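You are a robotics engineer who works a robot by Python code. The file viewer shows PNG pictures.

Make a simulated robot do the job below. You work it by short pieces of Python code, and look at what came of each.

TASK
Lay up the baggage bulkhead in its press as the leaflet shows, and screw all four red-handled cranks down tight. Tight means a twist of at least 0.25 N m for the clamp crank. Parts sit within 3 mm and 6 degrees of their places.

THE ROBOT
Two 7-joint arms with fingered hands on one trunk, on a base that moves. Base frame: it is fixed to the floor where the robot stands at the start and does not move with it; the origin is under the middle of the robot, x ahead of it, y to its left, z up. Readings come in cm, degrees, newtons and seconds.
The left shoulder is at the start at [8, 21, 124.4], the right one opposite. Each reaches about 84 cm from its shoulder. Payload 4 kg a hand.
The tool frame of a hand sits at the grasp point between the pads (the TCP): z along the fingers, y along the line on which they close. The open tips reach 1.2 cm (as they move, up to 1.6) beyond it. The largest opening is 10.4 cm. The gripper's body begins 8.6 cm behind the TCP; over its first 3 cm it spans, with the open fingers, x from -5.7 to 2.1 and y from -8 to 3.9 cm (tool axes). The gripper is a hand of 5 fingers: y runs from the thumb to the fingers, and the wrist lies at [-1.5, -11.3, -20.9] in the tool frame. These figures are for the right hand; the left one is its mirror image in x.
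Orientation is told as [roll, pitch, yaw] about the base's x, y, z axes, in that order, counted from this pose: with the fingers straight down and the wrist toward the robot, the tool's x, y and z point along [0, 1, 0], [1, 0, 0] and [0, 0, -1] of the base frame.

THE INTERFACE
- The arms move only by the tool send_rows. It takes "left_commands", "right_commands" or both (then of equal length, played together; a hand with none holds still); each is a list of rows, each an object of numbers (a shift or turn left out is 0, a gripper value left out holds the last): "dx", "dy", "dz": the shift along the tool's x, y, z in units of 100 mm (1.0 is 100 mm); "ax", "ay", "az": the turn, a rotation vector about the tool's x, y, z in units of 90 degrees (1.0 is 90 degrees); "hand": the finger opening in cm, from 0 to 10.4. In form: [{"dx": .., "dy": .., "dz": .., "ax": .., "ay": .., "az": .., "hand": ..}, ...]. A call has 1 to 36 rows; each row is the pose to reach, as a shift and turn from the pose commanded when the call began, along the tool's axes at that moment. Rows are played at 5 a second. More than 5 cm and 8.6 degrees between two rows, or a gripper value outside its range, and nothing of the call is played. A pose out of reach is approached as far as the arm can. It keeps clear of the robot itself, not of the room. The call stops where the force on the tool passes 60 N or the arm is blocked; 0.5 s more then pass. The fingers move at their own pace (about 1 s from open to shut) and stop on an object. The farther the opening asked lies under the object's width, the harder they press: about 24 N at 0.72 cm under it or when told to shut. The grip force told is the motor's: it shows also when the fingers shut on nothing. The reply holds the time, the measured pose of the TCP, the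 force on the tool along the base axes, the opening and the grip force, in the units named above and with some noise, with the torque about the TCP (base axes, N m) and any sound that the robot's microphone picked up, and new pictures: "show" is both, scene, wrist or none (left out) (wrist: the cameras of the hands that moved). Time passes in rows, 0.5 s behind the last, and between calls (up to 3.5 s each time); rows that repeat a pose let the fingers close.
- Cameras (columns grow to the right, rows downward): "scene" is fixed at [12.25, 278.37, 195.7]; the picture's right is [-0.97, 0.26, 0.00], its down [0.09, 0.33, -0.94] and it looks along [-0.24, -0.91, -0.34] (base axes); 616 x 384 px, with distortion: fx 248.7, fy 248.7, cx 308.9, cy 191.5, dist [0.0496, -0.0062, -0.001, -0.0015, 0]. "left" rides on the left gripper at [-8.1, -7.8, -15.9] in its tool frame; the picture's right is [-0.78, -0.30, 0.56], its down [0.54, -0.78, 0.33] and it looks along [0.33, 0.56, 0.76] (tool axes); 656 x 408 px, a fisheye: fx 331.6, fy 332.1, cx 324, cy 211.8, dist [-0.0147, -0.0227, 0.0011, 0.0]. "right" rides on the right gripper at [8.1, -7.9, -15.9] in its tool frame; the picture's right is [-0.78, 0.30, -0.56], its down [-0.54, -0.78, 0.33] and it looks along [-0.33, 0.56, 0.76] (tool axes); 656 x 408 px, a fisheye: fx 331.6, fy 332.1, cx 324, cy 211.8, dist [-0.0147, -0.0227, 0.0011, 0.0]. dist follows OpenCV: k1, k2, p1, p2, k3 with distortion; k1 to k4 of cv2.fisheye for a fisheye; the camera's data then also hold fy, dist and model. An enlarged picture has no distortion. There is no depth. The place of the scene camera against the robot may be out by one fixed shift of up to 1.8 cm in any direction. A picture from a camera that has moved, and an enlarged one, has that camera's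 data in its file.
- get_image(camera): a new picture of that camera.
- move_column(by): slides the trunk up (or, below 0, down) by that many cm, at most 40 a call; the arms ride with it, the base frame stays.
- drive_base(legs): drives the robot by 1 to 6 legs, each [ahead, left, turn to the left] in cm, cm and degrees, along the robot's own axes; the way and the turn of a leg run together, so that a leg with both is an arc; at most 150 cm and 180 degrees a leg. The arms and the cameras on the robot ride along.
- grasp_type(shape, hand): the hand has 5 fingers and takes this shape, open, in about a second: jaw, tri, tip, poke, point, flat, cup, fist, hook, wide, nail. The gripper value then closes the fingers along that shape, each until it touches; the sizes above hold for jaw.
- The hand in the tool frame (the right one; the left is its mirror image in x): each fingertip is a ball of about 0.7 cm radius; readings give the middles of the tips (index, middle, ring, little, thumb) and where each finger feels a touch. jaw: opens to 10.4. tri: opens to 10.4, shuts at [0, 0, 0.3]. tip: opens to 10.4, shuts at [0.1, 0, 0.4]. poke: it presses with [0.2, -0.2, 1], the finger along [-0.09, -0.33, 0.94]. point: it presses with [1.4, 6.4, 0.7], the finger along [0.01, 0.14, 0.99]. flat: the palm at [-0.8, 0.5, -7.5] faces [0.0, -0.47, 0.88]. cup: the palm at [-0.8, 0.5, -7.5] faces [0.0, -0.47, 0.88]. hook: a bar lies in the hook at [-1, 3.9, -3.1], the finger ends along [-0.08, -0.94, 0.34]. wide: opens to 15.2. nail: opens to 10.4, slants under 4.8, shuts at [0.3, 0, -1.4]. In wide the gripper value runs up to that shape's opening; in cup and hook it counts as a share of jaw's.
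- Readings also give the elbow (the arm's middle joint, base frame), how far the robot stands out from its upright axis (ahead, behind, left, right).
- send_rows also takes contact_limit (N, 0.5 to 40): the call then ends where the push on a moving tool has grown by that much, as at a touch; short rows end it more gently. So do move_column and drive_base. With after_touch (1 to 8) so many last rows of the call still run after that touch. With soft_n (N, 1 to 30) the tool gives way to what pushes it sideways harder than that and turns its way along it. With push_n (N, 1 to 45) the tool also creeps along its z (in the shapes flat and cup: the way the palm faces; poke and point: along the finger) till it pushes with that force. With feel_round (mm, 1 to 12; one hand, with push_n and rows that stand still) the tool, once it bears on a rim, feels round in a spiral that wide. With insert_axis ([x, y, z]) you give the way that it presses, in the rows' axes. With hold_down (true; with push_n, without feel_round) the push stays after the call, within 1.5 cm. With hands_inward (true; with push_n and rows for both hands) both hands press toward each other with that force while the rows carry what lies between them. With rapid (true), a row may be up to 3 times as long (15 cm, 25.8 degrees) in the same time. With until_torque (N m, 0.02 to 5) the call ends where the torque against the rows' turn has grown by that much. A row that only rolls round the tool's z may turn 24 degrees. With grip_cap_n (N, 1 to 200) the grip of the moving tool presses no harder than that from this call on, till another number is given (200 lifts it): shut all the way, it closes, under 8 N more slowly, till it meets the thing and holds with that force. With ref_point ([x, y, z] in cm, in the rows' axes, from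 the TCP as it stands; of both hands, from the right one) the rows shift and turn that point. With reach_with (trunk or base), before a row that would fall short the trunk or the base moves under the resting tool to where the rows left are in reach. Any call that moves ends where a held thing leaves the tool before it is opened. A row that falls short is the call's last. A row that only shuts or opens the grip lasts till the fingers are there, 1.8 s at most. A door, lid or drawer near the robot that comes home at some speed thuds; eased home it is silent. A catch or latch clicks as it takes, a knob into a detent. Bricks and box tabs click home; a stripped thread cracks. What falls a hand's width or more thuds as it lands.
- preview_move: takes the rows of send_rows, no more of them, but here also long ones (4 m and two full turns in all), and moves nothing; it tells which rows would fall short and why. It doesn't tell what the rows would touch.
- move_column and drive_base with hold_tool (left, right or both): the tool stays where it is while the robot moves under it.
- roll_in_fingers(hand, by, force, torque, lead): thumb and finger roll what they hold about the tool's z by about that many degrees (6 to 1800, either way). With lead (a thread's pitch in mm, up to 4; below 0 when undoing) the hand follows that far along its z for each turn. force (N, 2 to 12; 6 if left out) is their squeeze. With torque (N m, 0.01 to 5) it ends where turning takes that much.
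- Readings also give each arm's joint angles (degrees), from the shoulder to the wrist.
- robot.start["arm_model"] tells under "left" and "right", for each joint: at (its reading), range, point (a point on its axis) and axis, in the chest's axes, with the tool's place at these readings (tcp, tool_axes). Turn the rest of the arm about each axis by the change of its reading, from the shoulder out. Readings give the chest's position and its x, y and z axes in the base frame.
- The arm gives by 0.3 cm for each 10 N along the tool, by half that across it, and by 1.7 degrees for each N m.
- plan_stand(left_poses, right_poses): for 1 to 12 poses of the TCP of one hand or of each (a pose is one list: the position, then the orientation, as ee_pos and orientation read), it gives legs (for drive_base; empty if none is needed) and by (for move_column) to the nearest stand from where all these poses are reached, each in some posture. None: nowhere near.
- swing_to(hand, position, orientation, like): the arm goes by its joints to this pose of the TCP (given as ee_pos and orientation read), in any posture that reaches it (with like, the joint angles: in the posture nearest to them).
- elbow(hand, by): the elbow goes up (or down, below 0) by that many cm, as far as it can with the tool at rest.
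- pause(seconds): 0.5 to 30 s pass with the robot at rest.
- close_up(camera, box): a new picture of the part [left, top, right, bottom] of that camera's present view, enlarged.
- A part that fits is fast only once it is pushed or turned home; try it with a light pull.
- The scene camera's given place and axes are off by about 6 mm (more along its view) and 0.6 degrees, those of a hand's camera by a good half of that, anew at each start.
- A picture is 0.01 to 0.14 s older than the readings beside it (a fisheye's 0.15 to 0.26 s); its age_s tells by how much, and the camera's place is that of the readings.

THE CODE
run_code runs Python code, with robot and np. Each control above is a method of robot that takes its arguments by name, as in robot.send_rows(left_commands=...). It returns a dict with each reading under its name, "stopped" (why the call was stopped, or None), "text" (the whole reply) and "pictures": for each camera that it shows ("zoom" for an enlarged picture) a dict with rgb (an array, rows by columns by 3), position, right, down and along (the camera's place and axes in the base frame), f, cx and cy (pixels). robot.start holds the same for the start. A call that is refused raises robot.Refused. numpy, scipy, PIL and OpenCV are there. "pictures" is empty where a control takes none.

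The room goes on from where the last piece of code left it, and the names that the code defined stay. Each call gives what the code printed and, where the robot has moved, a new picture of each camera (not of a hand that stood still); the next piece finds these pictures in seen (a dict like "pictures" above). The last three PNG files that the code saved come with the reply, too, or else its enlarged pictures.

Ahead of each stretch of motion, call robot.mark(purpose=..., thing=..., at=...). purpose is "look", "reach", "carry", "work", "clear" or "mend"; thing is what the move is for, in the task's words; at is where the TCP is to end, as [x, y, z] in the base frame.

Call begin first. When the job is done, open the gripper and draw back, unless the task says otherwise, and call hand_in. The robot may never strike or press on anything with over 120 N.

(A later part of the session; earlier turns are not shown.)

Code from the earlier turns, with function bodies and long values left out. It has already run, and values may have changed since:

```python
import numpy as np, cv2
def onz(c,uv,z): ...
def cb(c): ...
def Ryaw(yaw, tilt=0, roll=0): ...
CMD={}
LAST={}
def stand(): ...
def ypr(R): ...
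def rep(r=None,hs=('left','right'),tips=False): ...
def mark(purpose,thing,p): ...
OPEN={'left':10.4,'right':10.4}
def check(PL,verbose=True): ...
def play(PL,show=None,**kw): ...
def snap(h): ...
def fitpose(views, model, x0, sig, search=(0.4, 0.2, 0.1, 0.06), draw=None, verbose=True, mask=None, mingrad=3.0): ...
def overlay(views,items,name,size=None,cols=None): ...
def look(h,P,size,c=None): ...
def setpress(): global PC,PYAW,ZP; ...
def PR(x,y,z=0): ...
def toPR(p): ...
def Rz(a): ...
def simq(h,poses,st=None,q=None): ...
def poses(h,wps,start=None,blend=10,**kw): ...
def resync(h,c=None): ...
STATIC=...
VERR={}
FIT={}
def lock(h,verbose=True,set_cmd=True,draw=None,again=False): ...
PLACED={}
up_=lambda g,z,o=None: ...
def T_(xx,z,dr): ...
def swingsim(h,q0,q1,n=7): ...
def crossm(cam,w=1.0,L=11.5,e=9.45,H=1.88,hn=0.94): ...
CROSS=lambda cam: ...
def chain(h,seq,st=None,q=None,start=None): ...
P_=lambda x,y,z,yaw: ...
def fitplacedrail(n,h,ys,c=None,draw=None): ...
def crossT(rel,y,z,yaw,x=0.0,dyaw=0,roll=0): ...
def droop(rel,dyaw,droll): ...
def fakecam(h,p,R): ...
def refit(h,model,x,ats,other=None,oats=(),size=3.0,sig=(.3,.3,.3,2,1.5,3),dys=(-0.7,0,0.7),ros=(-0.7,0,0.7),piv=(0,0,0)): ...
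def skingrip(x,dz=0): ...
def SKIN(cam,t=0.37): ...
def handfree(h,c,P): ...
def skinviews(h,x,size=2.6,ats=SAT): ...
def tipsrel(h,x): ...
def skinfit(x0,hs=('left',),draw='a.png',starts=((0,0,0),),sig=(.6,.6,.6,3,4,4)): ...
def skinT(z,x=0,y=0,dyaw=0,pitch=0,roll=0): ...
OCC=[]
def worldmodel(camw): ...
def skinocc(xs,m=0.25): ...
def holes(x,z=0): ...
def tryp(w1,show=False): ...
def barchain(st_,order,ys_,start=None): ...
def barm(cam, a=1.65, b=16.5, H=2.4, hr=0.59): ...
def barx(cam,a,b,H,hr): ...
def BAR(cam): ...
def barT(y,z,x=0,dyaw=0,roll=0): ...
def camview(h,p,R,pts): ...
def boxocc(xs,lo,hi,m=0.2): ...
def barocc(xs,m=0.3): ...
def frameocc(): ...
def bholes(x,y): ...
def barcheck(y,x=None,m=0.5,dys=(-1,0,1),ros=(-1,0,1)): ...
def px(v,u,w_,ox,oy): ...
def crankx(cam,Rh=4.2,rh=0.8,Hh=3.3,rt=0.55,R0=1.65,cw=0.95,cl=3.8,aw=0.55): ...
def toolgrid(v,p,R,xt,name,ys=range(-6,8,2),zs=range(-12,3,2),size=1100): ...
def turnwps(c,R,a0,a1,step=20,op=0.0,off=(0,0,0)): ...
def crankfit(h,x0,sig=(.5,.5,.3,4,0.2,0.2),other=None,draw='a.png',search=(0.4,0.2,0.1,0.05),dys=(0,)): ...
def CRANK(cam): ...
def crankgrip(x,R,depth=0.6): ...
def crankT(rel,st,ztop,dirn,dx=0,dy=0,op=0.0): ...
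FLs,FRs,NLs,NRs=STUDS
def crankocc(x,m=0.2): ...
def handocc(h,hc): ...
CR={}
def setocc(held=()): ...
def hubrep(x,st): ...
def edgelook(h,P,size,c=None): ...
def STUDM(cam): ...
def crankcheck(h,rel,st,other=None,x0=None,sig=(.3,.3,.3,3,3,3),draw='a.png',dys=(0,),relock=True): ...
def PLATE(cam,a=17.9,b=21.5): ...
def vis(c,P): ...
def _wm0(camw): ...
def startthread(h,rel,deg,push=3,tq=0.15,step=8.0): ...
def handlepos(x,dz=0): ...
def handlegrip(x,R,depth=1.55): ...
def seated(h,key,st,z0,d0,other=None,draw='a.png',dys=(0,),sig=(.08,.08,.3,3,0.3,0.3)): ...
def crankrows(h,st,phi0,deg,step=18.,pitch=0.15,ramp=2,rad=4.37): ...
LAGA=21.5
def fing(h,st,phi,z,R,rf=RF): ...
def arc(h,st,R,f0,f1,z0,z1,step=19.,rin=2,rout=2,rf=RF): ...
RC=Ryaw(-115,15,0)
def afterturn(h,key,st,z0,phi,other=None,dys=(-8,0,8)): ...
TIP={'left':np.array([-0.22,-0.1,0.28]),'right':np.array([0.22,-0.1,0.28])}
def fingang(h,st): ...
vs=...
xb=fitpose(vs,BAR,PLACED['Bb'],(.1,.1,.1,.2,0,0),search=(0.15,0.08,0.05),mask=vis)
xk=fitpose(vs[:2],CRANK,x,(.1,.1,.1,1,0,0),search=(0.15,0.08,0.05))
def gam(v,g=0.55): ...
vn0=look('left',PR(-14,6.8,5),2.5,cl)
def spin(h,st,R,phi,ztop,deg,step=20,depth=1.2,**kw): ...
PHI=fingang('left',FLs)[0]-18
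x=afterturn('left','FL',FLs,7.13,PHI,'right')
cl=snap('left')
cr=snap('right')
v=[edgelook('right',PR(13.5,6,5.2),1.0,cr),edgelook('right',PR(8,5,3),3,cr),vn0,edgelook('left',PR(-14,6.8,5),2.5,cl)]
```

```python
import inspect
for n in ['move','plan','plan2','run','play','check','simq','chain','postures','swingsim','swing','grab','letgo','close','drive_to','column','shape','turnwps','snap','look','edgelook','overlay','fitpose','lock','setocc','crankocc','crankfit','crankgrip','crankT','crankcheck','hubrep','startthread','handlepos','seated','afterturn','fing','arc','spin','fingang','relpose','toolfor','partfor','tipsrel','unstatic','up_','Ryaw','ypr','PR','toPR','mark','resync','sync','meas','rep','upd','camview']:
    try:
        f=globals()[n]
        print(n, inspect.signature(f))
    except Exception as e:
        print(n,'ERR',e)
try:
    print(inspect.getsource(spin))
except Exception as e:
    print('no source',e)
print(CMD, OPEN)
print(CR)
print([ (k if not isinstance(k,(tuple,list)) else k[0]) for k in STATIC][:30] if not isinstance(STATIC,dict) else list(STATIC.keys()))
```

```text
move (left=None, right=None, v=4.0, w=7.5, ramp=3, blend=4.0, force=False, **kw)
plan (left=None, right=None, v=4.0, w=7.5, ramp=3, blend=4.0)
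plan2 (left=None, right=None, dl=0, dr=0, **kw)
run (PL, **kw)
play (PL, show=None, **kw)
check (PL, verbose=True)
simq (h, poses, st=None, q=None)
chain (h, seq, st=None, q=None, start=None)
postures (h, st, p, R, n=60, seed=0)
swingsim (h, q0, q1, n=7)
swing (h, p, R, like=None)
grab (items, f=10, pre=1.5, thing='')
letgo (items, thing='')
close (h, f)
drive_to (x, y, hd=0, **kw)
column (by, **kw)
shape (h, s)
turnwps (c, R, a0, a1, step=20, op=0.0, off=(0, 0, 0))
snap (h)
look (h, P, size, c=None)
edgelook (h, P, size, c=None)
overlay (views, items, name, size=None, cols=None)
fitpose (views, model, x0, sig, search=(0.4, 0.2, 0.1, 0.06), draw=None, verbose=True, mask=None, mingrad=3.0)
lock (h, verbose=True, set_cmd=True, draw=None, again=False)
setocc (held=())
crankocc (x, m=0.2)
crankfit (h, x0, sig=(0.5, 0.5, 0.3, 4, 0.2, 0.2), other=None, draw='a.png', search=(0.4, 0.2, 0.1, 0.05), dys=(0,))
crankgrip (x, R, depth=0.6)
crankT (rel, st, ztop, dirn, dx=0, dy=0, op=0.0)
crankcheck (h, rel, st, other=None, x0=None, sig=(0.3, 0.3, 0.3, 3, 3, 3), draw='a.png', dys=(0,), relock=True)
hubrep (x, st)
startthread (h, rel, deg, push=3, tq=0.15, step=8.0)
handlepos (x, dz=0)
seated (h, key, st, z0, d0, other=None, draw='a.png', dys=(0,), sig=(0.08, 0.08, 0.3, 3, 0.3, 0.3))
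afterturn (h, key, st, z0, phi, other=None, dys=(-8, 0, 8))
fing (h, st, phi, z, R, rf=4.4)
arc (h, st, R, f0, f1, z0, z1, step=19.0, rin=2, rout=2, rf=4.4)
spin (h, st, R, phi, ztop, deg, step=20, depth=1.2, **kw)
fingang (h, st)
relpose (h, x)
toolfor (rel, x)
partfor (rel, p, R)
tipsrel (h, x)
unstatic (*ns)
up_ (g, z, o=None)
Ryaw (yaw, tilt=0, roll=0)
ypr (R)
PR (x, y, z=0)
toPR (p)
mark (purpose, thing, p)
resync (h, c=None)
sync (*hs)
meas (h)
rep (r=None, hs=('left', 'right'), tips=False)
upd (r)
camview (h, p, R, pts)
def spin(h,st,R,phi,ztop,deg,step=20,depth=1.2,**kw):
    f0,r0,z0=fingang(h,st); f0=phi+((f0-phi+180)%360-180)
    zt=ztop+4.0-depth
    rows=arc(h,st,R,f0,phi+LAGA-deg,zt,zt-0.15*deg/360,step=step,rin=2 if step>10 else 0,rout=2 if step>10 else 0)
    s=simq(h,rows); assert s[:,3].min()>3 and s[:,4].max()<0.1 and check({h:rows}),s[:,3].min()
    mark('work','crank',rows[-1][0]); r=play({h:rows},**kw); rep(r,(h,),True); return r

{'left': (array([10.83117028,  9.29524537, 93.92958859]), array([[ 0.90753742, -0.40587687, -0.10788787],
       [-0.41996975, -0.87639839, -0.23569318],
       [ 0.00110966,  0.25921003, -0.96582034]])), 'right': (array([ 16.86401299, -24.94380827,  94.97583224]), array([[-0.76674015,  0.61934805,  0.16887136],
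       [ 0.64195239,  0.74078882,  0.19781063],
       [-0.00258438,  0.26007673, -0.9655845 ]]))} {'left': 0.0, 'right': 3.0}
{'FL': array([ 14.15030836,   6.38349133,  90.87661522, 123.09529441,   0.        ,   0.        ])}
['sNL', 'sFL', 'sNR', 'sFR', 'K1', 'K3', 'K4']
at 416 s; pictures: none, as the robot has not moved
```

```python
from PIL import Image
for c in ['scene','left','right']:
    r_=robot.get_image(camera=c); im=r_['pictures'][c]['rgb']; Image.fromarray(im).resize((im.shape[1]*2,im.shape[0]*2)).save(f'v_{c}.png')
print(stand()); rep()
print(STATIC['K1'],STATIC['K3'],STATIC['K4']) if False else None
for k in ['K1','K3','K4']:
    print(k,[type(a) for a in STATIC[k]], STATIC[k][1] if isinstance(STATIC[k],(list,tuple)) else '')
print(TIP, RC, ypr(RC))
```

```text
(np.float64(-25.084445323664383), np.float64(17.965787007645737), np.float64(-0.3000000000000007), 128.27)
t 416.4 stand [-25.08  17.97  -0.3  128.27]
left p [11.11  9.49 93.84] ypr [-114.9   15.    -0.1] | meas-cmd [ 0.28  0.19 -0.09] [ 0.1  0.1 -0.1]
    F [-0.9  0.7  0.1] T [-0.02 -0.01 -0.01] open 0.0 grip 0.0 poke elbow [  6.  51. 112.] q [ 23.  59. -90.  82. 107. -60. -70.]
right p [ 16.9  -24.94  95.04] ypr [50.2 15.  -0.2] | meas-cmd [0.04 0.01 0.06] [-0.1  0.   0.1]
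    F [-0.2 -0.6  0.1] T [ 0.   -0.01  0.  ] open 3.0 grip 0.1 tri elbow [-19. -26. 109.] q [ 91.  50. -68.  73.  96. -84. -79.]
Traceback (most recent call last):
  File "code234", line 8, in <module>
    print(k,[type(a) for a in STATIC[k]], STATIC[k][1] if isinstance(STATIC[k],(list,tuple)) else '')
                              ~~~~~~^^^
TypeError: list indices must be integers or slices, not str
at 416 s; pictures: v_scene.png, v_left.png, v_right.png
```

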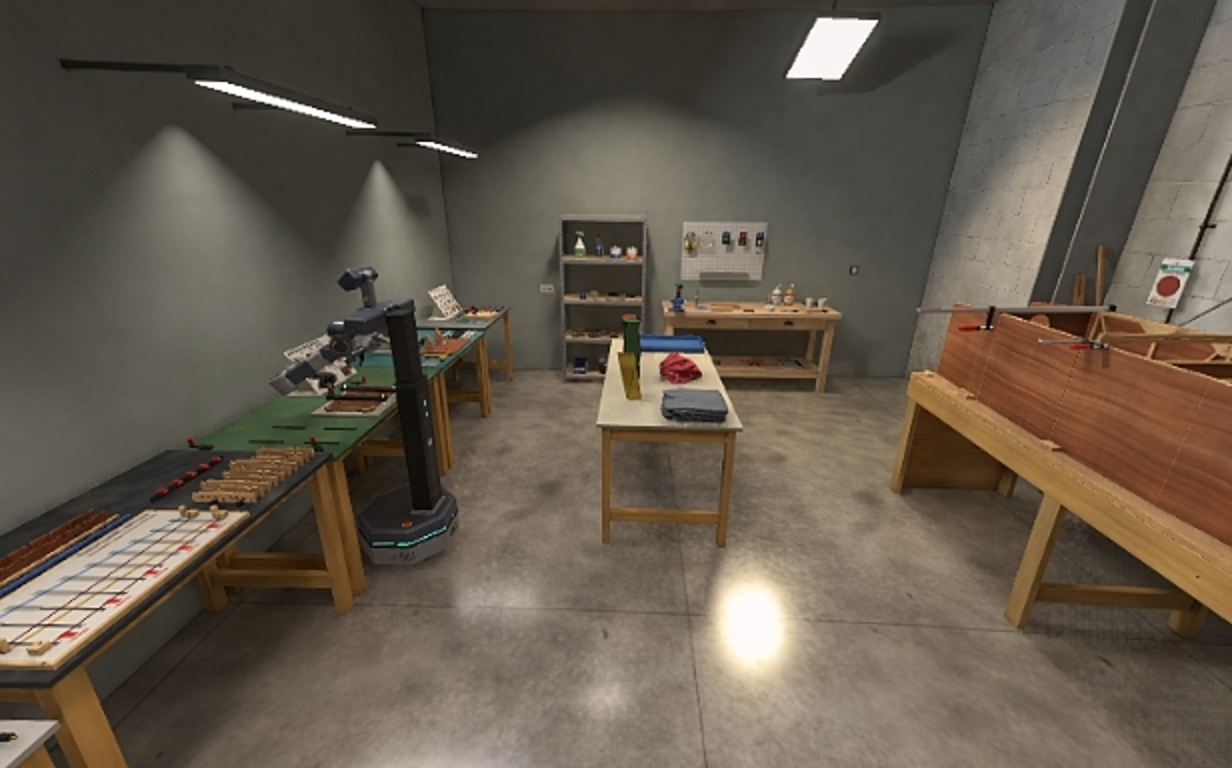

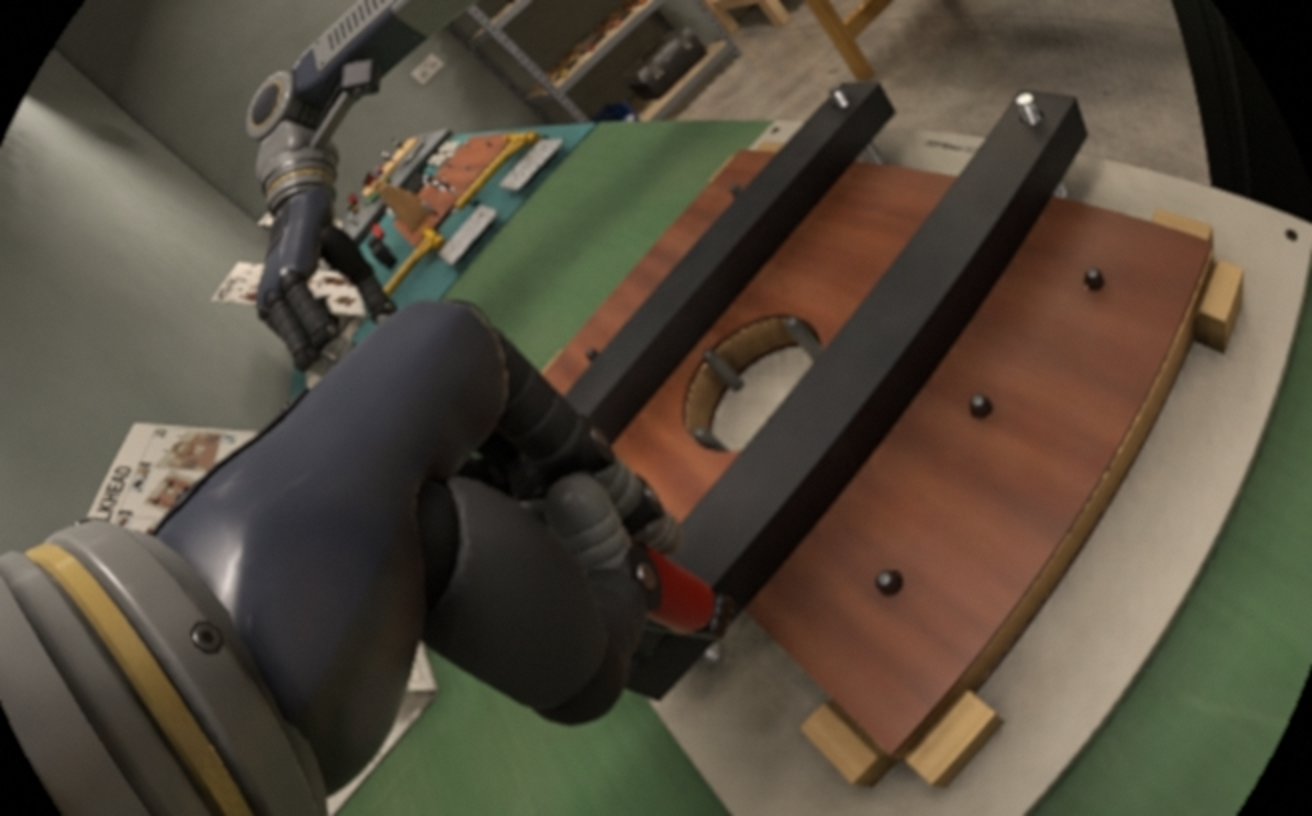

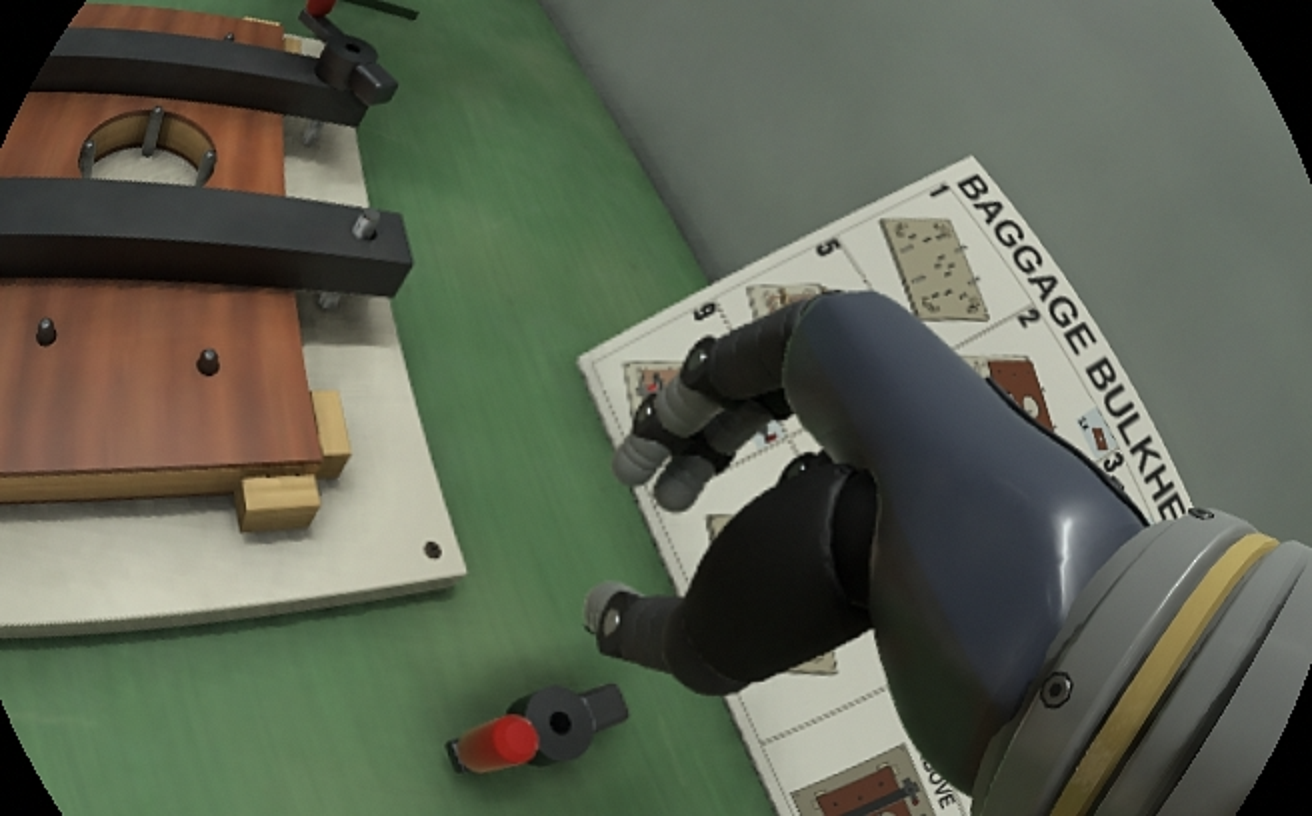

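```python
for s in STATIC:
    if s[0] in('K1','K3','K4'): print(s[0], [np.round(a,2) if isinstance(a,np.ndarray) and a.size<8 else type(a) for a in s[1:]])
z=robot.close_up(camera='scene',box=[80,205,120,235])['pictures']['zoom']; Image.fromarray(z['rgb']).save('a.png')
z2=robot.close_up(camera='scene',box=[140,205,180,235])['pictures']['zoom']; Image.fromarray(z2['rgb']).save('b.png')
import types
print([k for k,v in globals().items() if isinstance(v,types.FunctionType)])
```

```text
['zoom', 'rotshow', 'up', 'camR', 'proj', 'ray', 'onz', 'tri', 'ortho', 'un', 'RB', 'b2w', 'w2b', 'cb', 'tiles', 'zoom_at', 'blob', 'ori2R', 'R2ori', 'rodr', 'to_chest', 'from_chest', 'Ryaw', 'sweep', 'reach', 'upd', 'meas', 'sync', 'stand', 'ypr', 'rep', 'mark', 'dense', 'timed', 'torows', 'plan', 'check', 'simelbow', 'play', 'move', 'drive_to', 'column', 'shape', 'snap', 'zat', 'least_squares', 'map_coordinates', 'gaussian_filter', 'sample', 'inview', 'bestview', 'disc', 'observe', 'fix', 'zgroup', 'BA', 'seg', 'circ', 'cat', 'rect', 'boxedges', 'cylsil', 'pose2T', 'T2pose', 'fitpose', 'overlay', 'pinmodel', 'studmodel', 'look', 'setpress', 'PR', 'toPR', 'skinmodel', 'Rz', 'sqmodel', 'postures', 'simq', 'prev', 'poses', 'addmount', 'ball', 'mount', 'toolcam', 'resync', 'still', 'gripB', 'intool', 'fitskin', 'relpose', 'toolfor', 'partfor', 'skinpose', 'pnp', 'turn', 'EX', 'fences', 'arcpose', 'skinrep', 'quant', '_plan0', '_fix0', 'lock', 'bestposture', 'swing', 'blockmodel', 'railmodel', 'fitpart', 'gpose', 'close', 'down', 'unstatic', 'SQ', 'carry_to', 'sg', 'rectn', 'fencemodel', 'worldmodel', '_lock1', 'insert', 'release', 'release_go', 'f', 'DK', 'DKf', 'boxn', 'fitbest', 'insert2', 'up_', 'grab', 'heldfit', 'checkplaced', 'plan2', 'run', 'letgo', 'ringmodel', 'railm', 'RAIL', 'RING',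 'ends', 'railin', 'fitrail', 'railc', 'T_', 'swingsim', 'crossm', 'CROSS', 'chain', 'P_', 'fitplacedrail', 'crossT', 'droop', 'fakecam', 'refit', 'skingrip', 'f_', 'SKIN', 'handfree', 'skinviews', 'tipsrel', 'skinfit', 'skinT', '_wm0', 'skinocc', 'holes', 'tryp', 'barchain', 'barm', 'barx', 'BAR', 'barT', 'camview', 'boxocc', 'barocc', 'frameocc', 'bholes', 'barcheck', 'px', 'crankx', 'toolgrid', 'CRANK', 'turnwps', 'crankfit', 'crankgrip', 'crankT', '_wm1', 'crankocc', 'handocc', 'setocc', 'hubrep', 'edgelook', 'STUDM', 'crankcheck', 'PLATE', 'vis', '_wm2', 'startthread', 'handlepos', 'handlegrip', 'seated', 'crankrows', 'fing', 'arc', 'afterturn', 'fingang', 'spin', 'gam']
at 416 s; pictures: a.png, b.png
```

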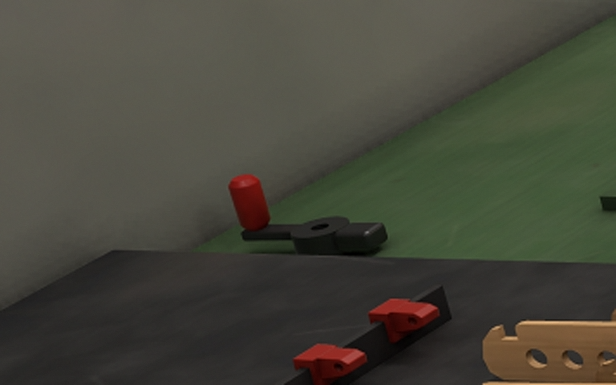

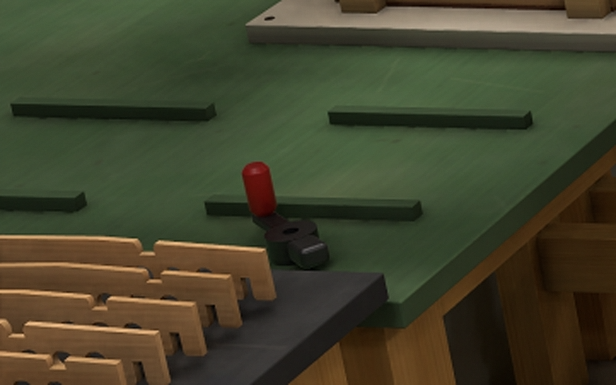

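```python
z3=cb(z); z1=cb(z2)
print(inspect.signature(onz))
for zz,hub,top,nm in ((z3,(320,227),(245,181),'K3'),(z1,(290,231),(256,168),'K1')):
    a=onz(zz,hub,83.96); b=onz(zz,top,87.9); print(nm,a.round(2),b.round(2),np.linalg.norm((b-a)[:2]).round(2),np.degrees(np.arctan2(*(b-a)[[1,0]])).round(1))
xs=[]
for zz,hub,d,nm in ((z3,(320,227),-10,'K3'),(z1,(290,231),-37,'K1')):
    a=onz(zz,hub,83.96); best=[]
    for dy in(-15,0,15):
        x=fitpose([zz],CRANK,np.r_[a,d+dy,0,0],(1,1,0.01,15,.01,.01),search=(0.5,0.3,0.15,0.1),verbose=False); best.append((sum(a_ for a_,b_ in FIT['inl']),x))
    best.sort(key=lambda t:-t[0]); print(nm,[(b[0],b[1].round(1)) for b in best]); xs.append(best[0][1])
overlay([z3],[(CRANK,xs[0])],'a.png'); overlay([z1],[(CRANK,xs[1])],'b.png')
VERR.pop('right',None); setocc([]); lock('right',again=True)
xK4=crankfit('right',np.r_[19.3,-29.25,83.96,179,0,0],draw='c.png')
```

```text
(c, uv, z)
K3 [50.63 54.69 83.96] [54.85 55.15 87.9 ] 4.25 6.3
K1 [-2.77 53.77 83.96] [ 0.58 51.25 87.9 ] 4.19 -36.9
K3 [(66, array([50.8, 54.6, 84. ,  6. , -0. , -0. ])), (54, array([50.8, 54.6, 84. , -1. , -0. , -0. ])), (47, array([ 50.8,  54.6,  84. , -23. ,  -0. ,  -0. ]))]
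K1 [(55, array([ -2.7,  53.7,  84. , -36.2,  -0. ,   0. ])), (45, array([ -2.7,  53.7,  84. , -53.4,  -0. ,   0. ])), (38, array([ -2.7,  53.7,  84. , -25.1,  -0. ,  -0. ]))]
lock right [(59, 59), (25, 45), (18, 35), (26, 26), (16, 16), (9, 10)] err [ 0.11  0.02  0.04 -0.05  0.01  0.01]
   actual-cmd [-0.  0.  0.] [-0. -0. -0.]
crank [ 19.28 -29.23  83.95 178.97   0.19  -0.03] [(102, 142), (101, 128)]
at 416 s; pictures: a.png, b.png, c.png
```

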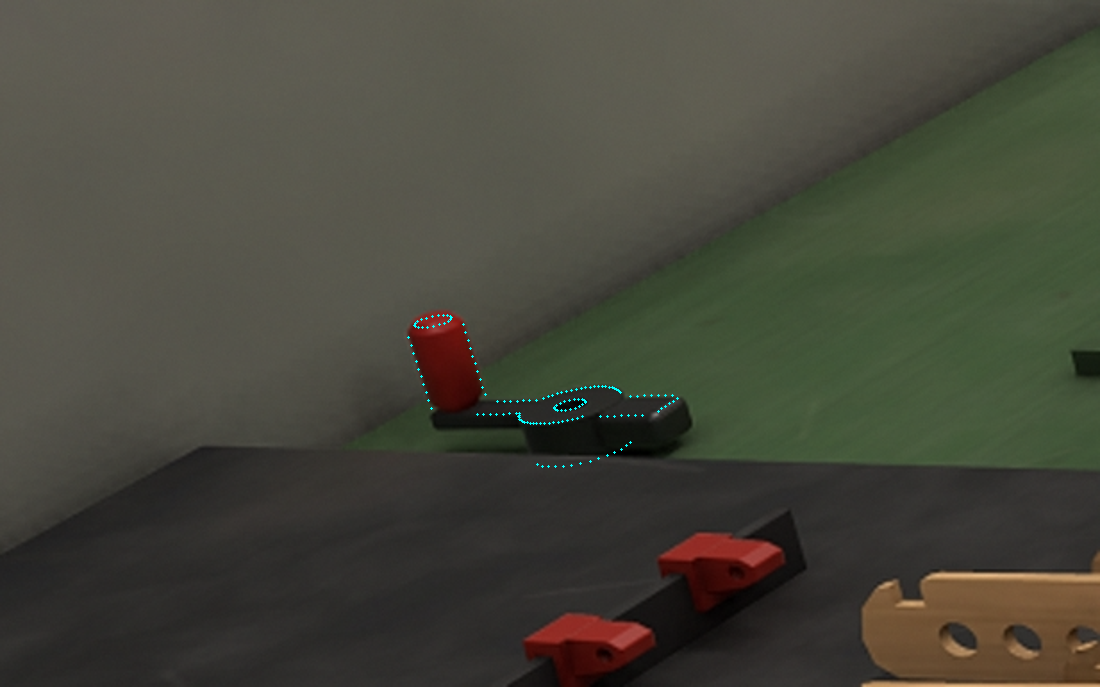

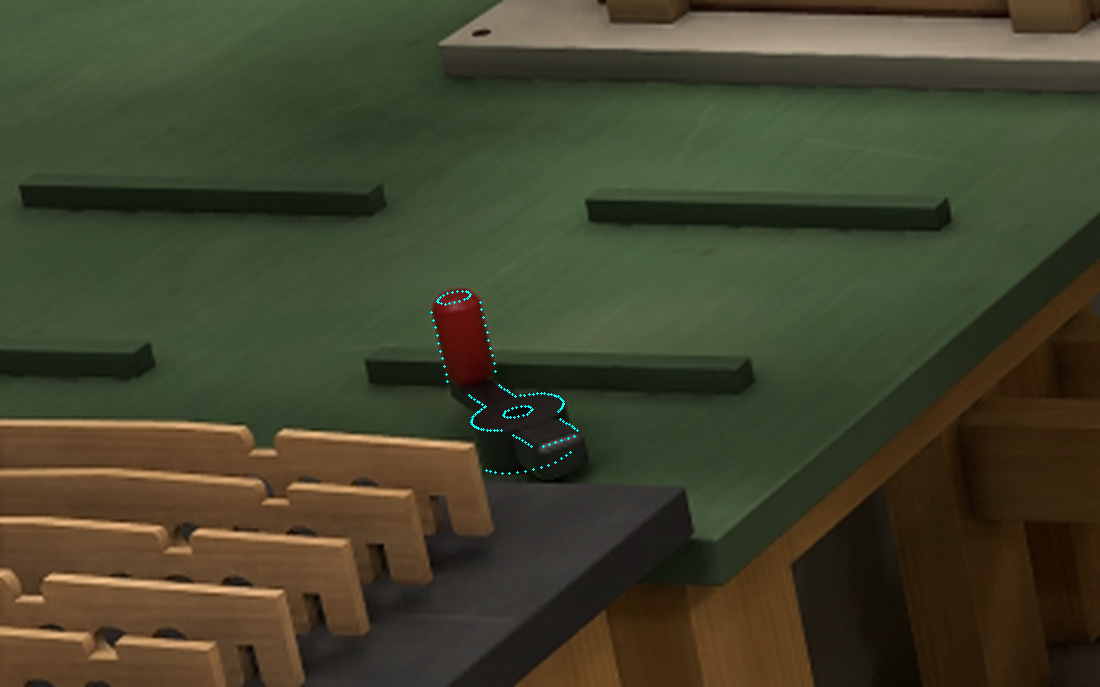

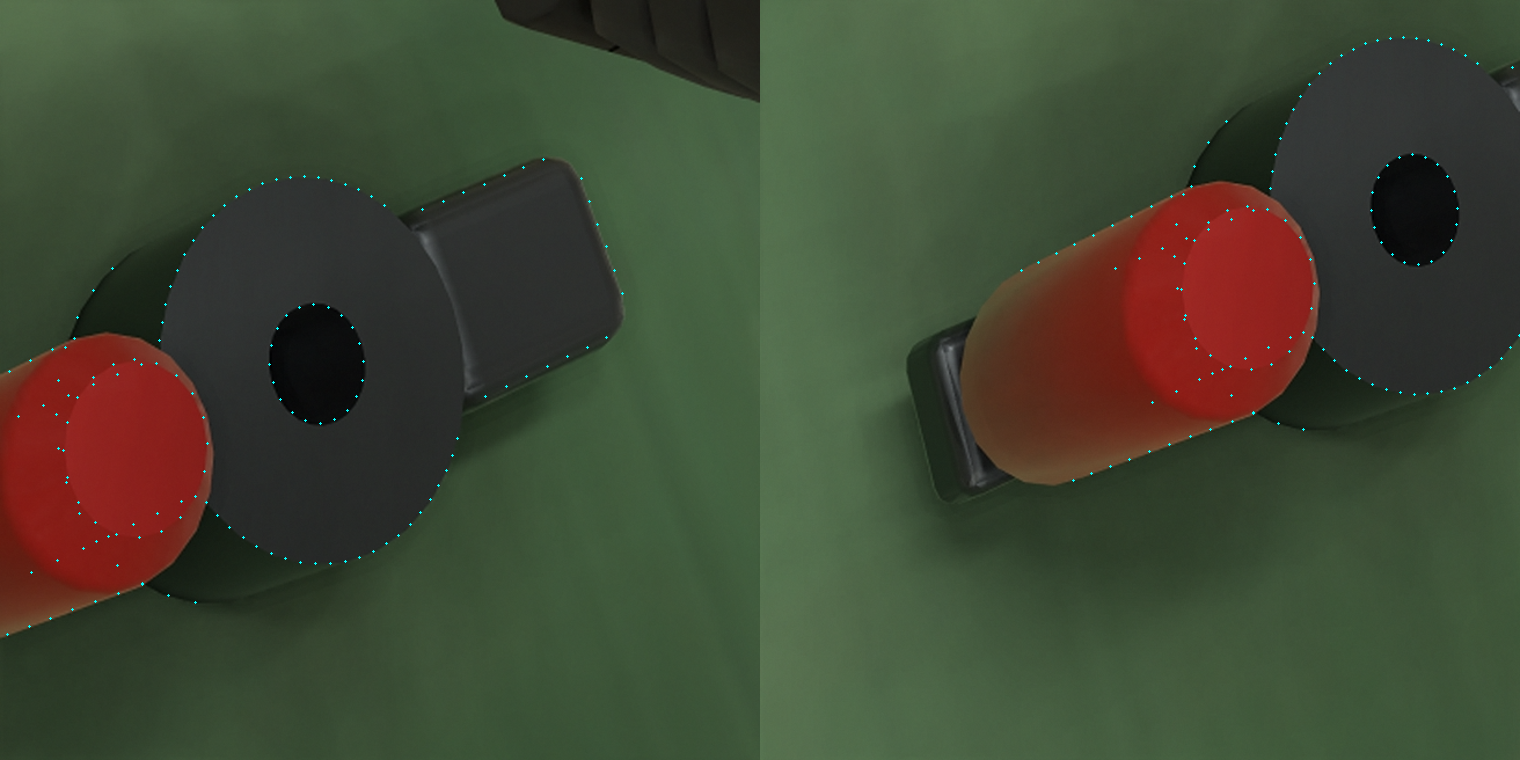

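```python
xK3=np.r_[42.97,59.49,83.96,6,0,0]; xK1=np.r_[-8.2,58.0,83.96,-36.5,0,0]
def Rc_(h,dirn,side,roll):
    # side 'ring' or 'index'
    if h=='left': return Ryaw(dirn-95,0,roll) if side=='ring' else Ryaw(dirn+90,0,roll)
    return Ryaw(dirn+95,0,roll) if side=='ring' else Ryaw(dirn-90,0,roll)
for roll in (0,-5,-10):
  for yaw in (89,84):
    g4=crankgrip(xK4,Ryaw(yaw,0,roll)); print('roll',roll,'yaw',yaw)
    q,s=chain('right',[('hover',[up_(g4,5,4.2)]),('grip',[up_(g4,0,4.2)]),('lift',[up_(g4,15,0)])])
print('K3')
for st in [(-24,38,0,120),(-24,46,0,120),(-23,46,0,116),(-24,44,-12,120),(-24,44,-12,126),(-24,50,-15,128)]:
    g3=crankgrip(xK3,Ryaw(-89,0,14)); print(st)
    s0=(np.array([CMD['left'][0][0]+st[0]+25,CMD['left'][0][1]+st[1]-18,99+st[3]-128.3]),RC)
    q,s=chain('left',[('hover',[up_(g3,5,4.2)]),('grip',[up_(g3,0,4.2)]),('lift',[up_(g3,10,0)])],st=st,start=s0)
```

```text
roll 0 yaw 89
    hover minmargin 18.0 err 0.0 min elbow z 109.0 [  -6.  -28.  115.   19.    0.   61.   65.  -73.   32.   95.  -96. -120.]
    grip minmargin 18.0 err 0.0 min elbow z 114.0 [  -4.  -26.  114.   18.    0.   55.   63.  -73.   20.   95.  -92. -128.]
    lift minmargin 11.0 err 0.0 min elbow z 114.0 [  -7.  -30.  118.   11.    0.   66.   72.  -70.   45.   98. -104. -109.]
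roll 0 yaw 84
    hover minmargin 18.0 err 0.0 min elbow z 109.0 [  -7.  -28.  115.   21.    0.   63.   64.  -73.   36.   95.  -94. -115.]
    grip minmargin 22.0 err 0.0 min elbow z 113.0 [  -5.  -26.  113.   23.    0.   58.   61.  -73.   25.   94.  -90. -123.]
    lift minmargin 13.0 err 0.0 min elbow z 114.0 [  -8.  -30.  118.   13.    0.   68.   71.  -70.   47.   98. -102. -104.]
roll -5 yaw 89
    hover minmargin 18.0 err 0.0 min elbow z 109.0 [  -8.  -28.  114.   21.    0.   66.   63.  -72.   39.   94.  -94. -121.]
    grip minmargin 22.0 err 0.0 min elbow z 113.0 [  -7.  -27.  113.   25.    0.   61.   60.  -73.   29.   94.  -90. -129.]
    lift minmargin 13.0 err 0.0 min elbow z 113.0 [  -9.  -30.  118.   13.    0.   70.   70.  -69.   50.   98. -102. -110.]
roll -5 yaw 84
    hover minmargin 18.0 err 0.0 min elbow z 109.0 [  -9.  -28.  114.   24.    0.   68.   62.  -72.   42.   94.  -91. -116.]
    grip minmargin 24.0 err 0.0 min elbow z 112.0 [  -8.  -27.  112.   27.    0.   64.   59.  -72.   33.   94.  -88. -123.]
    lift minmargin 16.0 err 0.0 min elbow z 113.0 [ -10.  -30.  117.   16.    0.   71.   69.  -69.   53.   98.  -99. -105.]
roll -10 yaw 89
    hover minmargin 18.0 err 0.0 min elbow z 109.0 [ -10.  -28.  113.   24.    0.   70.   61.  -72.   44.   94.  -91. -123.]
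    grip minmargin 24.0 err 0.0 min elbow z 112.0 [  -9.  -27.  112.   27.    0.   66.   58.  -72.   35.   93.  -88. -130.]
    lift minmargin 16.0 err 0.0 min elbow z 112.0 [ -11.  -30.  117.   16.    0.   73.   68.  -68.   55.   98.  -99. -112.]
roll -10 yaw 84
    hover minmargin 18.0 err 0.0 min elbow z 109.0 [ -11.  -28.  113.   26.    0.   72.   59.  -72.   48.   93.  -89. -118.]
    grip minmargin 27.0 err 0.0 min elbow z 111.0 [ -10.  -27.  111.   30.    0.   69.   57.  -72.   39.   93.  -85. -125.]
    lift minmargin 18.0 err 0.0 min elbow z 112.0 [ -12.  -30.  116.   18.    0.   75.   67.  -68.   58.   97.  -97. -107.]
K3
(-24, 38, 0, 120)
    hover minmargin 25.0 err 0.0 min elbow z 107.0 [   9.   73.  112.   25.    0.   25.   76.  -77.   27.  111.  -72. -101.]
    grip minmargin 17.0 err 0.0 min elbow z 110.0 [  10.   71.  110.   17.    0.   22.   72.  -76.   19.  111.  -70. -108.]
    lift minmargin 19.0 err 0.0 min elbow z 111.0 [  9.  74. 115.  30.   0.  27.  80. -77.  32. 111. -75. -96.]
(-24, 46, 0, 120)
    hover minmargin 32.0 err 0.0 min elbow z 107.0 [ 10.  79. 112.  32.   0.  21.  75. -78.  34. 108. -66. -91.]
    grip minmargin 25.0 err 0.0 min elbow z 110.0 [ 10.  77. 110.  25.   0.  17.  71. -78.  27. 109. -63. -98.]
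    lift minmargin 26.0 err 0.0 min elbow z 110.0 [ 10.  80. 114.  35.   0.  22.  80. -78.  37. 109. -69. -86.]
(-23, 46, 0, 116)
    hover minmargin 40.0 err 0.0 min elbow z 103.0 [ 11.  81. 109.  40.   0.  24.  78. -79.  42. 108. -68. -85.]
    grip minmargin 36.0 err 0.0 min elbow z 107.0 [ 11.  80. 107.  36.   0.  23.  73. -79.  38. 107. -64. -90.]
    lift minmargin 37.0 err 0.0 min elbow z 108.0 [ 11.  81. 112.  41.   0.  25.  83. -77.  43. 109. -71. -81.]
(-24, 44, -12, 120)
    hover minmargin 48.0 err 0.0 min elbow z 106.0 [ 11.  81. 111.  48.   0.  46.  73. -81.  50. 106. -66. -87.]
    grip minmargin 43.0 err 0.0 min elbow z 109.0 [ 11.  79. 109.  43.   0.  44.  68. -82.  45. 106. -63. -93.]
    lift minmargin 44.0 err 0.0 min elbow z 109.0 [ 11.  81. 113.  46.   0.  47.  78. -80.  53. 108. -69. -83.]
(-24, 44, -12, 126)
    hover minmargin 42.0 err 0.0 min elbow z 112.0 [ 11.  79. 114.  42.   0.  44.  67. -82.  44. 106. -62. -94.]
    grip minmargin 34.0 err 0.0 min elbow z 112.0 [  11.   77.  112.   34.    0.   40.   63.  -81.   36.  108.  -60. -101.]
    lift minmargin 36.0 err 0.0 min elbow z 113.0 [ 11.  80. 117.  47.   0.  46.  72. -82.  49. 107. -65. -88.]
(-24, 50, -15, 128)
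    hover minmargin 45.0 err 0.0 min elbow z 114.0 [ 12.  83. 115.  45.   0.  43.  65. -84.  47. 104. -56. -88.]
    grip minmargin 36.0 err 0.0 min elbow z 113.0 [ 12.  81. 113.  36.   0.  39.  60. -83.  38. 105. -54. -96.]
    lift minmargin 39.0 err 0.0 min elbow z 113.0 [ 12.  84. 118.  51.   0.  45.  70. -84.  53. 104. -59. -82.]
at 416 s; pictures: none, as the robot has not moved
```

```python
print(LAST['text'][:1800])
zb=cb(robot.close_up(camera='scene',box=[130,215,250,315])['pictures']['zoom']); Image.fromarray(zb['rgb']).resize((1232,768)).save('a.png'); print(zb['rgb'].shape)
```

```text
Traceback (most recent call last):
  File "code238", line 2, in <module>
    print(LAST['text'][:1800])
          ~~~~^^^^^^^^
KeyError: 'text'
at 416 s; pictures: none, as the robot has not moved
```

```python
print({k:v for k,v in LAST.items() if not k.startswith(('left','right')) and k!='pictures'})
print([k for k in LAST if k.startswith('left')])
zb=cb(robot.close_up(camera='scene',box=[130,215,250,315])['pictures']['zoom']); Image.fromarray(zb['rgb']).resize((zb['rgb'].shape[1]*2,zb['rgb'].shape[0]*2)).save('a.png'); print(zb['rgb'].shape)
```

```text
{'stopped': None, 'time': 416.4, 'trunk travel left (down, up)': [-65.8, 18.2], 'robot x, y, heading': [63.72, 3.48, -17.5], 'stands out': [50.3, 27.0, 39.6, 62.4], 'chest position': [63.72, 3.31, 128.27], 'chest axes': [[0.9545, -0.2981, -0.0021], [0.2981, 0.9545, 0.0012], [0.0016, -0.0017, 1.0]], 'arm_model': {'left': {'at': [-4.12, 52.66, -0.78, 99.63, -2.51, -115.26, 2.96], 'range': [[-107.0, 107.0], [-66.0, 124.0], [-147.0, 147.0], [2.0, 147.0], [-164.0, 164.0], [-115.0, 115.0], [-172.0, 172.0]], 'point': [[7.61, 21.08, 7.02], [7.63, 21.07, 0.02], [14.78, 20.56, -5.42], [30.27, 19.46, -19.7], [32.92, 19.15, -10.26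], [42.3, 18.21, 7.83], [46.54, 18.2, 2.26]], 'axis': [[-0.003, 0.0006, 1.0], [-0.0718, -0.9974, 0.0004], [-0.7948, 0.0575, 0.6042], [-0.08, -0.9967, -0.0105], [-0.4602, 0.0463, -0.8866], [-0.0412, -0.9987, -0.0307], [-0.6057, 0.0005, 0.7957]], 'slides': [False, False, False, False, False, False, False], 'tcp': [53.75, 16.69, -13.04], 'tool_axes': [[0.0001, 1.0, -0.0006], [1.0, -0.0001, 0.0049], [0.0049, -0.0006, -1.0]]}, 'right': {'at': [34.98, 68.4, -27.76, 97.62, 38.97, -115.51, 17.05], 'range': [[-107.0, 107.0], [-66.0, 124.0], [-147.0, 147.0], [2.0, 147.0], [-164.0, 164.0], [-115.0, 115.0], [-172.0, 172.0]], 'point': [[7.61, -20.92, 7.04], [7.63, -20.93, 0.05], [14.49, -25.73, -3.24], [29.45, -37.32, -12.57], [31.88, -33.77, -3.75], [40.57, -28.38, 13.9], [44.81, -28.37, 8.33]], 'axis': [[0.003, -0.0006, -1.0], [-0.5733, -0.8193, -0.0012], [0.7629, -0.5333, -0.3655], [-0.3681, -0.8231, 0.4325], [0.4256, 0.2644, 0.8654], [0.2337, -0.956, 0.1772], [0.6057, 0.0006, -0.7957]], 'slides': [False, False, False, False, False, False, False], 'tcp': [52.01, -26.87, -6.97], 'tool_axes': [[-0.0003, 1.0, 0.0004], [1.0, 0.0003, 0.0049], [0.0049, 0.0004, -1.0]]}}, 'stopped in row 6 (right hand)': 'the held thing left the tool; the commanded pose is now the measured one', 'stopped in row 5 (right hand)': "the force on the tool changed by as much as was asked; the commanded pose now lies on the row's line, as far along as the tool got", 'stopped in row 7 (right hand)': "the force on the tool changed by as much as was asked; the commanded pose now lies on the row's line, as far along as the tool got", 'stopped in row 9 (left hand)': "the force on the tool changed by as much as was asked; the commanded pose now lies on the row's line, as far along as the tool got", 'stopped in row 8 (left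 hand)': "the force on the tool changed by as much as was asked; the commanded pose now lies on the row's line, as far along as the tool got", 'stopped in row 9 (right hand)': "the force on the tool changed by as much as was asked; the commanded pose now lies on the row's line, as far along as the tool got", 'stopped in row 8 (right hand)': "the force on the tool changed by as much as was asked; the commanded pose now lies on the row's line, as far along as the tool got", 'stopped in row 10 (right hand)': "the force on the tool changed by as much as was asked; the commanded pose now lies on the row's line, as far along as the tool got", 'stopped in row 7 (left hand)': "the force on the tool changed by as much as was asked; the commanded pose now lies on the row's line, as far along as the tool got", 'stopped in row 11 (left hand)': "the force on the tool changed by as much as was asked; the commanded pose now lies on the row's line, as far along as the tool got", 'stopped in row 12 (left hand)': "the force on the tool changed by as much as was asked; the commanded pose now lies on the row's line, as far along as the tool got"}
['left_ee_pos', 'left_orientation', 'left_force', 'left_wrist_torque', 'left_opening', 'left_gripper_force', 'left_shape', 'left_fingertips', 'left_joint angles', 'left_elbow', "left joints allow a turn about the tool's z of", 'left_mean force', 'left_touch']
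(385, 616, 3)
at 416 s; pictures: a.png
```

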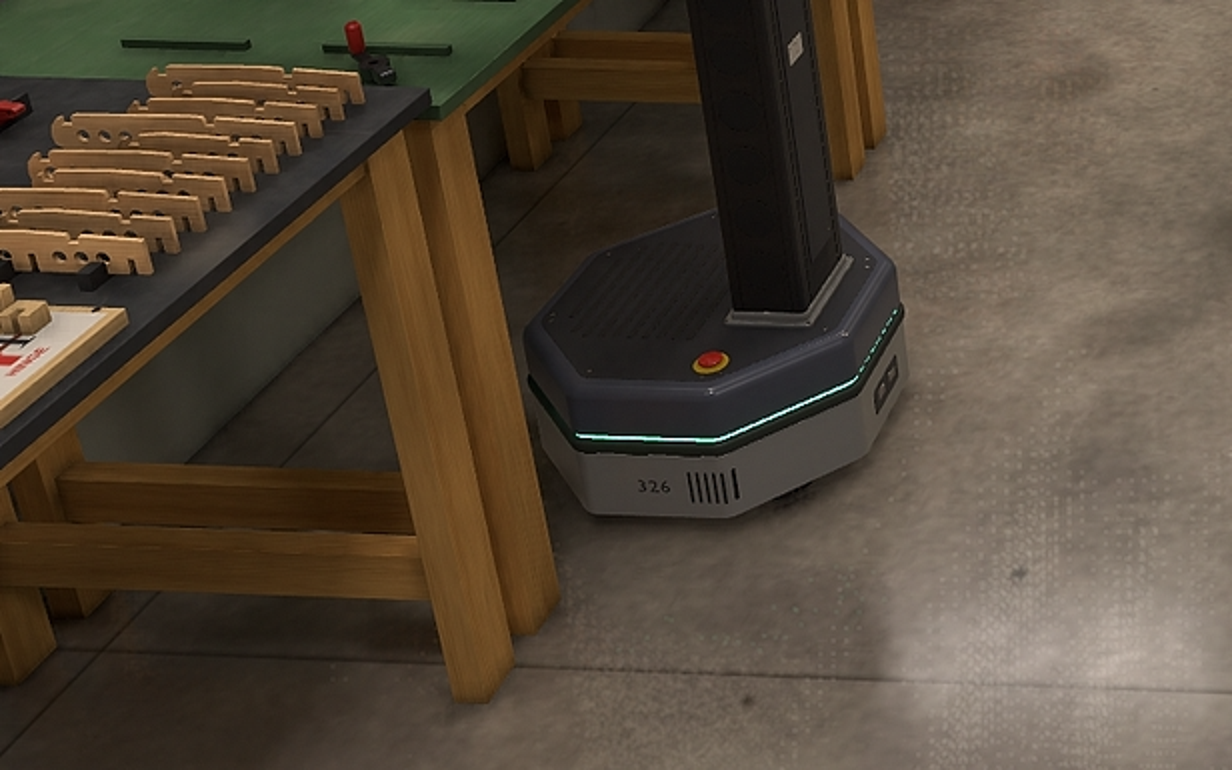

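```python
P=lambda u,v,z: onz(zb,(u/2,v/2),z).round(1)
print('green leg bottom corners',P(535,632,0),P(560,606,0),P(513,634,0))
print('black leg bottom',P(488,702,0),P(515,664,0),P(452,700,0))
print('green far leg',P(85,617,0),P(110,595,0))
print('green right leg',P(853,180,0),P(866,167,0),P(837,180,0))
print('table corner top',P(440,108,81.95),'black table corner',P(430,92,85))
for zt in (24,27,30):
    print(zt,'base top corners',[P(u,v,zt)[:2].tolist() for u,v in((570,388),(712,392),(856,335),(898,268),(838,212),(715,210),(592,255),(526,327))])
print('K1',P(378,58,83.96))
```

```text
green leg bottom corners [-11.7  59.7   0. ] [-12.6  54.7   0. ] [-8.8 60.2  0. ]
black leg bottom [-12.   72.1   0. ] [-12.   65.5   0. ] [-7.1 72.   0. ]
green far leg [52.1 59.5  0. ] [51.7 55.2  0. ]
green right leg [-11.5 -60.3   0. ] [-12.2 -65.3   0. ] [ -8.4 -60.2   0. ]
table corner top [-15.4  61.5  82. ] black table corner [-15.7  63.1  85. ]
24 base top corners [[-9.7, 38.2], [-30.4, 38.2], [-46.0, 23.8], [-46.1, 5.9], [-30.4, -10.1], [-9.7, -9.9], [4.1, 4.3], [4.4, 23.9]]
27 base top corners [[-12.2, 42.1], [-32.6, 42.2], [-47.9, 28.0], [-48.0, 10.4], [-32.6, -5.3], [-12.3, -5.1], [1.3, 8.8], [1.6, 28.1]]
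30 base top corners [[-14.8, 46.1], [-34.8, 46.2], [-49.8, 32.3], [-49.9, 15.0], [-34.8, -0.5], [-14.8, -0.3], [-1.5, 13.4], [-1.2, 32.3]]
K1 [-2.7 52.6 84. ]
at 416 s; pictures: none, as the robot has not moved
```

```python
print('column corners',P(731,310,27),P(806,310,27),P(838,250,27),' table edge scene',P(440,108,81.95),P(590,0,81.95))
def chainq(h,seq,st,q,start):
    ms=[];es=[];ez=[]
    for wp in seq:
        ps=poses(h,wp,start=start,blend=3); s=simq(h,ps,st,q); q=np.radians(s[-1,5:]); start=wp[-1]; ms.append(s[:,3].min()); es.append(s[:,4].max()); ez.append(s[:,2].min())
    return min(ms),max(es),min(ez),q,start
def ride(p,R,s0,s1):
    a=s1[2]-s0[2]; d=Rz(a)@(np.array(p)-[s0[0],s0[1],0]); return d+[s1[0],s1[1],s1[3]-s0[3]],Rz(a)@R
qL=np.radians(LAST['left_joint angles']); s_now=stand()
for nm,yaw,roll in (('ring',-89,14),('ring',-89,22),('index',96,0),('index',96,-14)):
    g3=crankgrip(xK3,Ryaw(yaw,0,roll)); res=[]
    for sx,sy in ((-25,18),(-22,23),(-19,23)):
        for hd in (0,-15,-30,-45):
            for cz in (128.3,118):
                st=(sx,sy,hd,cz); s0=ride(CMD['left'][0]+[0,0,6],RC,s_now,st)
                mid=[] if nm=='ring' else [((s0[0]+g3[0])/2+[0,0,8],Ryaw((-115+hd+yaw)/2,0,0),3)]
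                m,e,ez,q,_=chainq('left',[mid+[up_(g3,5,4.2)],[up_(g3,0,4.2)],[up_(g3,10,0)]],st,qL,s0)
                if e<0.1: res.append((round(m),st,round(ez),np.degrees(q).round().tolist()))
    print(nm,roll); 
    for r_ in sorted(res,reverse=True)[:8]: print('   ',r_)
```

```text
column corners [-26.8  22.6  27. ] [-38.1  22.1  27. ] [-36.8   5.8  27. ]  table edge scene [-15.4  61.5  82. ] [-18.6  30.7  82. ]
ring 14
    (28, (-19, 23, -15, 118), 105, [70.0, 81.0, -78.0, 45.0, 114.0, -87.0, -105.0])
    (22, (-22, 23, -15, 118), 105, [63.0, 82.0, -77.0, 33.0, 114.0, -88.0, -110.0])
    (18, (-19, 23, 0, 118), 105, [43.0, 82.0, -76.0, 30.0, 113.0, -87.0, -108.0])
    (14, (-19, 23, -15, 128.3), 115, [67.0, 72.0, -82.0, 38.0, 112.0, -80.0, -115.0])
    (11, (-22, 23, -30, 118), 105, [87.0, 82.0, -79.0, 39.0, 116.0, -90.0, -112.0])
    (8, (-19, 23, -30, 128.3), 115, [91.0, 73.0, -87.0, 42.0, 115.0, -82.0, -119.0])
    (7, (-19, 23, -30, 118), 105, [94.0, 81.0, -80.0, 50.0, 116.0, -89.0, -109.0])
    (0, (-22, 23, -30, 128.3), 115, [83.0, 74.0, -84.0, 31.0, 116.0, -83.0, -122.0])
ring 22
    (33, (-19, 23, 0, 118), 105, [50.0, 79.0, -75.0, 43.0, 112.0, -79.0, -109.0])
    (32, (-22, 23, -15, 118), 105, [70.0, 79.0, -75.0, 45.0, 113.0, -81.0, -111.0])
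    (28, (-19, 23, -15, 128.3), 113, [74.0, 69.0, -82.0, 47.0, 111.0, -74.0, -118.0])
    (28, (-19, 23, -15, 118), 105, [76.0, 78.0, -77.0, 55.0, 112.0, -80.0, -108.0])
    (16, (-22, 23, 0, 118), 105, [42.0, 81.0, -74.0, 29.0, 113.0, -81.0, -114.0])
    (11, (-22, 23, -15, 128.3), 115, [67.0, 70.0, -79.0, 36.0, 112.0, -75.0, -121.0])
    (8, (-22, 23, -30, 128.3), 114, [91.0, 71.0, -83.0, 41.0, 115.0, -77.0, -124.0])
    (7, (-22, 23, -30, 118), 105, [93.0, 79.0, -78.0, 49.0, 115.0, -84.0, -114.0])
index 0
    (19, (-25, 18, -15, 118), 105, [45.0, 84.0, -82.0, 36.0, 44.0, -96.0, 99.0])
    (17, (-22, 23, -15, 128.3), 113, [45.0, 67.0, -72.0, 46.0, 26.0, -98.0, 108.0])
    (16, (-22, 23, 0, 118), 105, [19.0, 85.0, -84.0, 30.0, 47.0, -99.0, 104.0])
    (14, (-19, 23, 0, 128.3), 115, [23.0, 70.0, -75.0, 37.0, 31.0, -96.0, 110.0])
    (12, (-19, 23, -15, 128.3), 111, [51.0, 63.0, -72.0, 57.0, 23.0, -103.0, 109.0])
    (11, (-19, 23, 0, 118), 105, [26.0, 83.0, -83.0, 45.0, 46.0, -104.0, 109.0])
    (9, (-22, 23, -15, 118), 105, [48.0, 81.0, -80.0, 52.0, 42.0, -106.0, 108.0])
    (7, (-22, 23, -30, 128.3), 110, [72.0, 61.0, -70.0, 59.0, 20.0, -101.0, 104.0])
index -14
    (28, (-25, 18, -15, 128.3), 111, [52.0, 63.0, -70.0, 49.0, 18.0, -85.0, 112.0])
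    (27, (-25, 18, 0, 118), 105, [28.0, 82.0, -81.0, 38.0, 39.0, -88.0, 111.0])
    (25, (-22, 23, 0, 128.3), 113, [26.0, 66.0, -73.0, 45.0, 22.0, -89.0, 120.0])
    (21, (-19, 23, 0, 128.3), 111, [32.0, 62.0, -73.0, 57.0, 19.0, -94.0, 121.0])
    (21, (-25, 18, -15, 118), 105, [55.0, 77.0, -77.0, 57.0, 33.0, -94.0, 112.0])
    (20, (-22, 23, -15, 128.3), 109, [54.0, 58.0, -70.0, 63.0, 14.0, -95.0, 117.0])
    (17, (-19, 23, -15, 128.3), 108, [59.0, 54.0, -71.0, 72.0, 11.0, -98.0, 117.0])
    (17, (-22, 23, 0, 118), 105, [30.0, 79.0, -80.0, 53.0, 37.0, -98.0, 119.0])
at 416 s; pictures: none, as the robot has not moved
```

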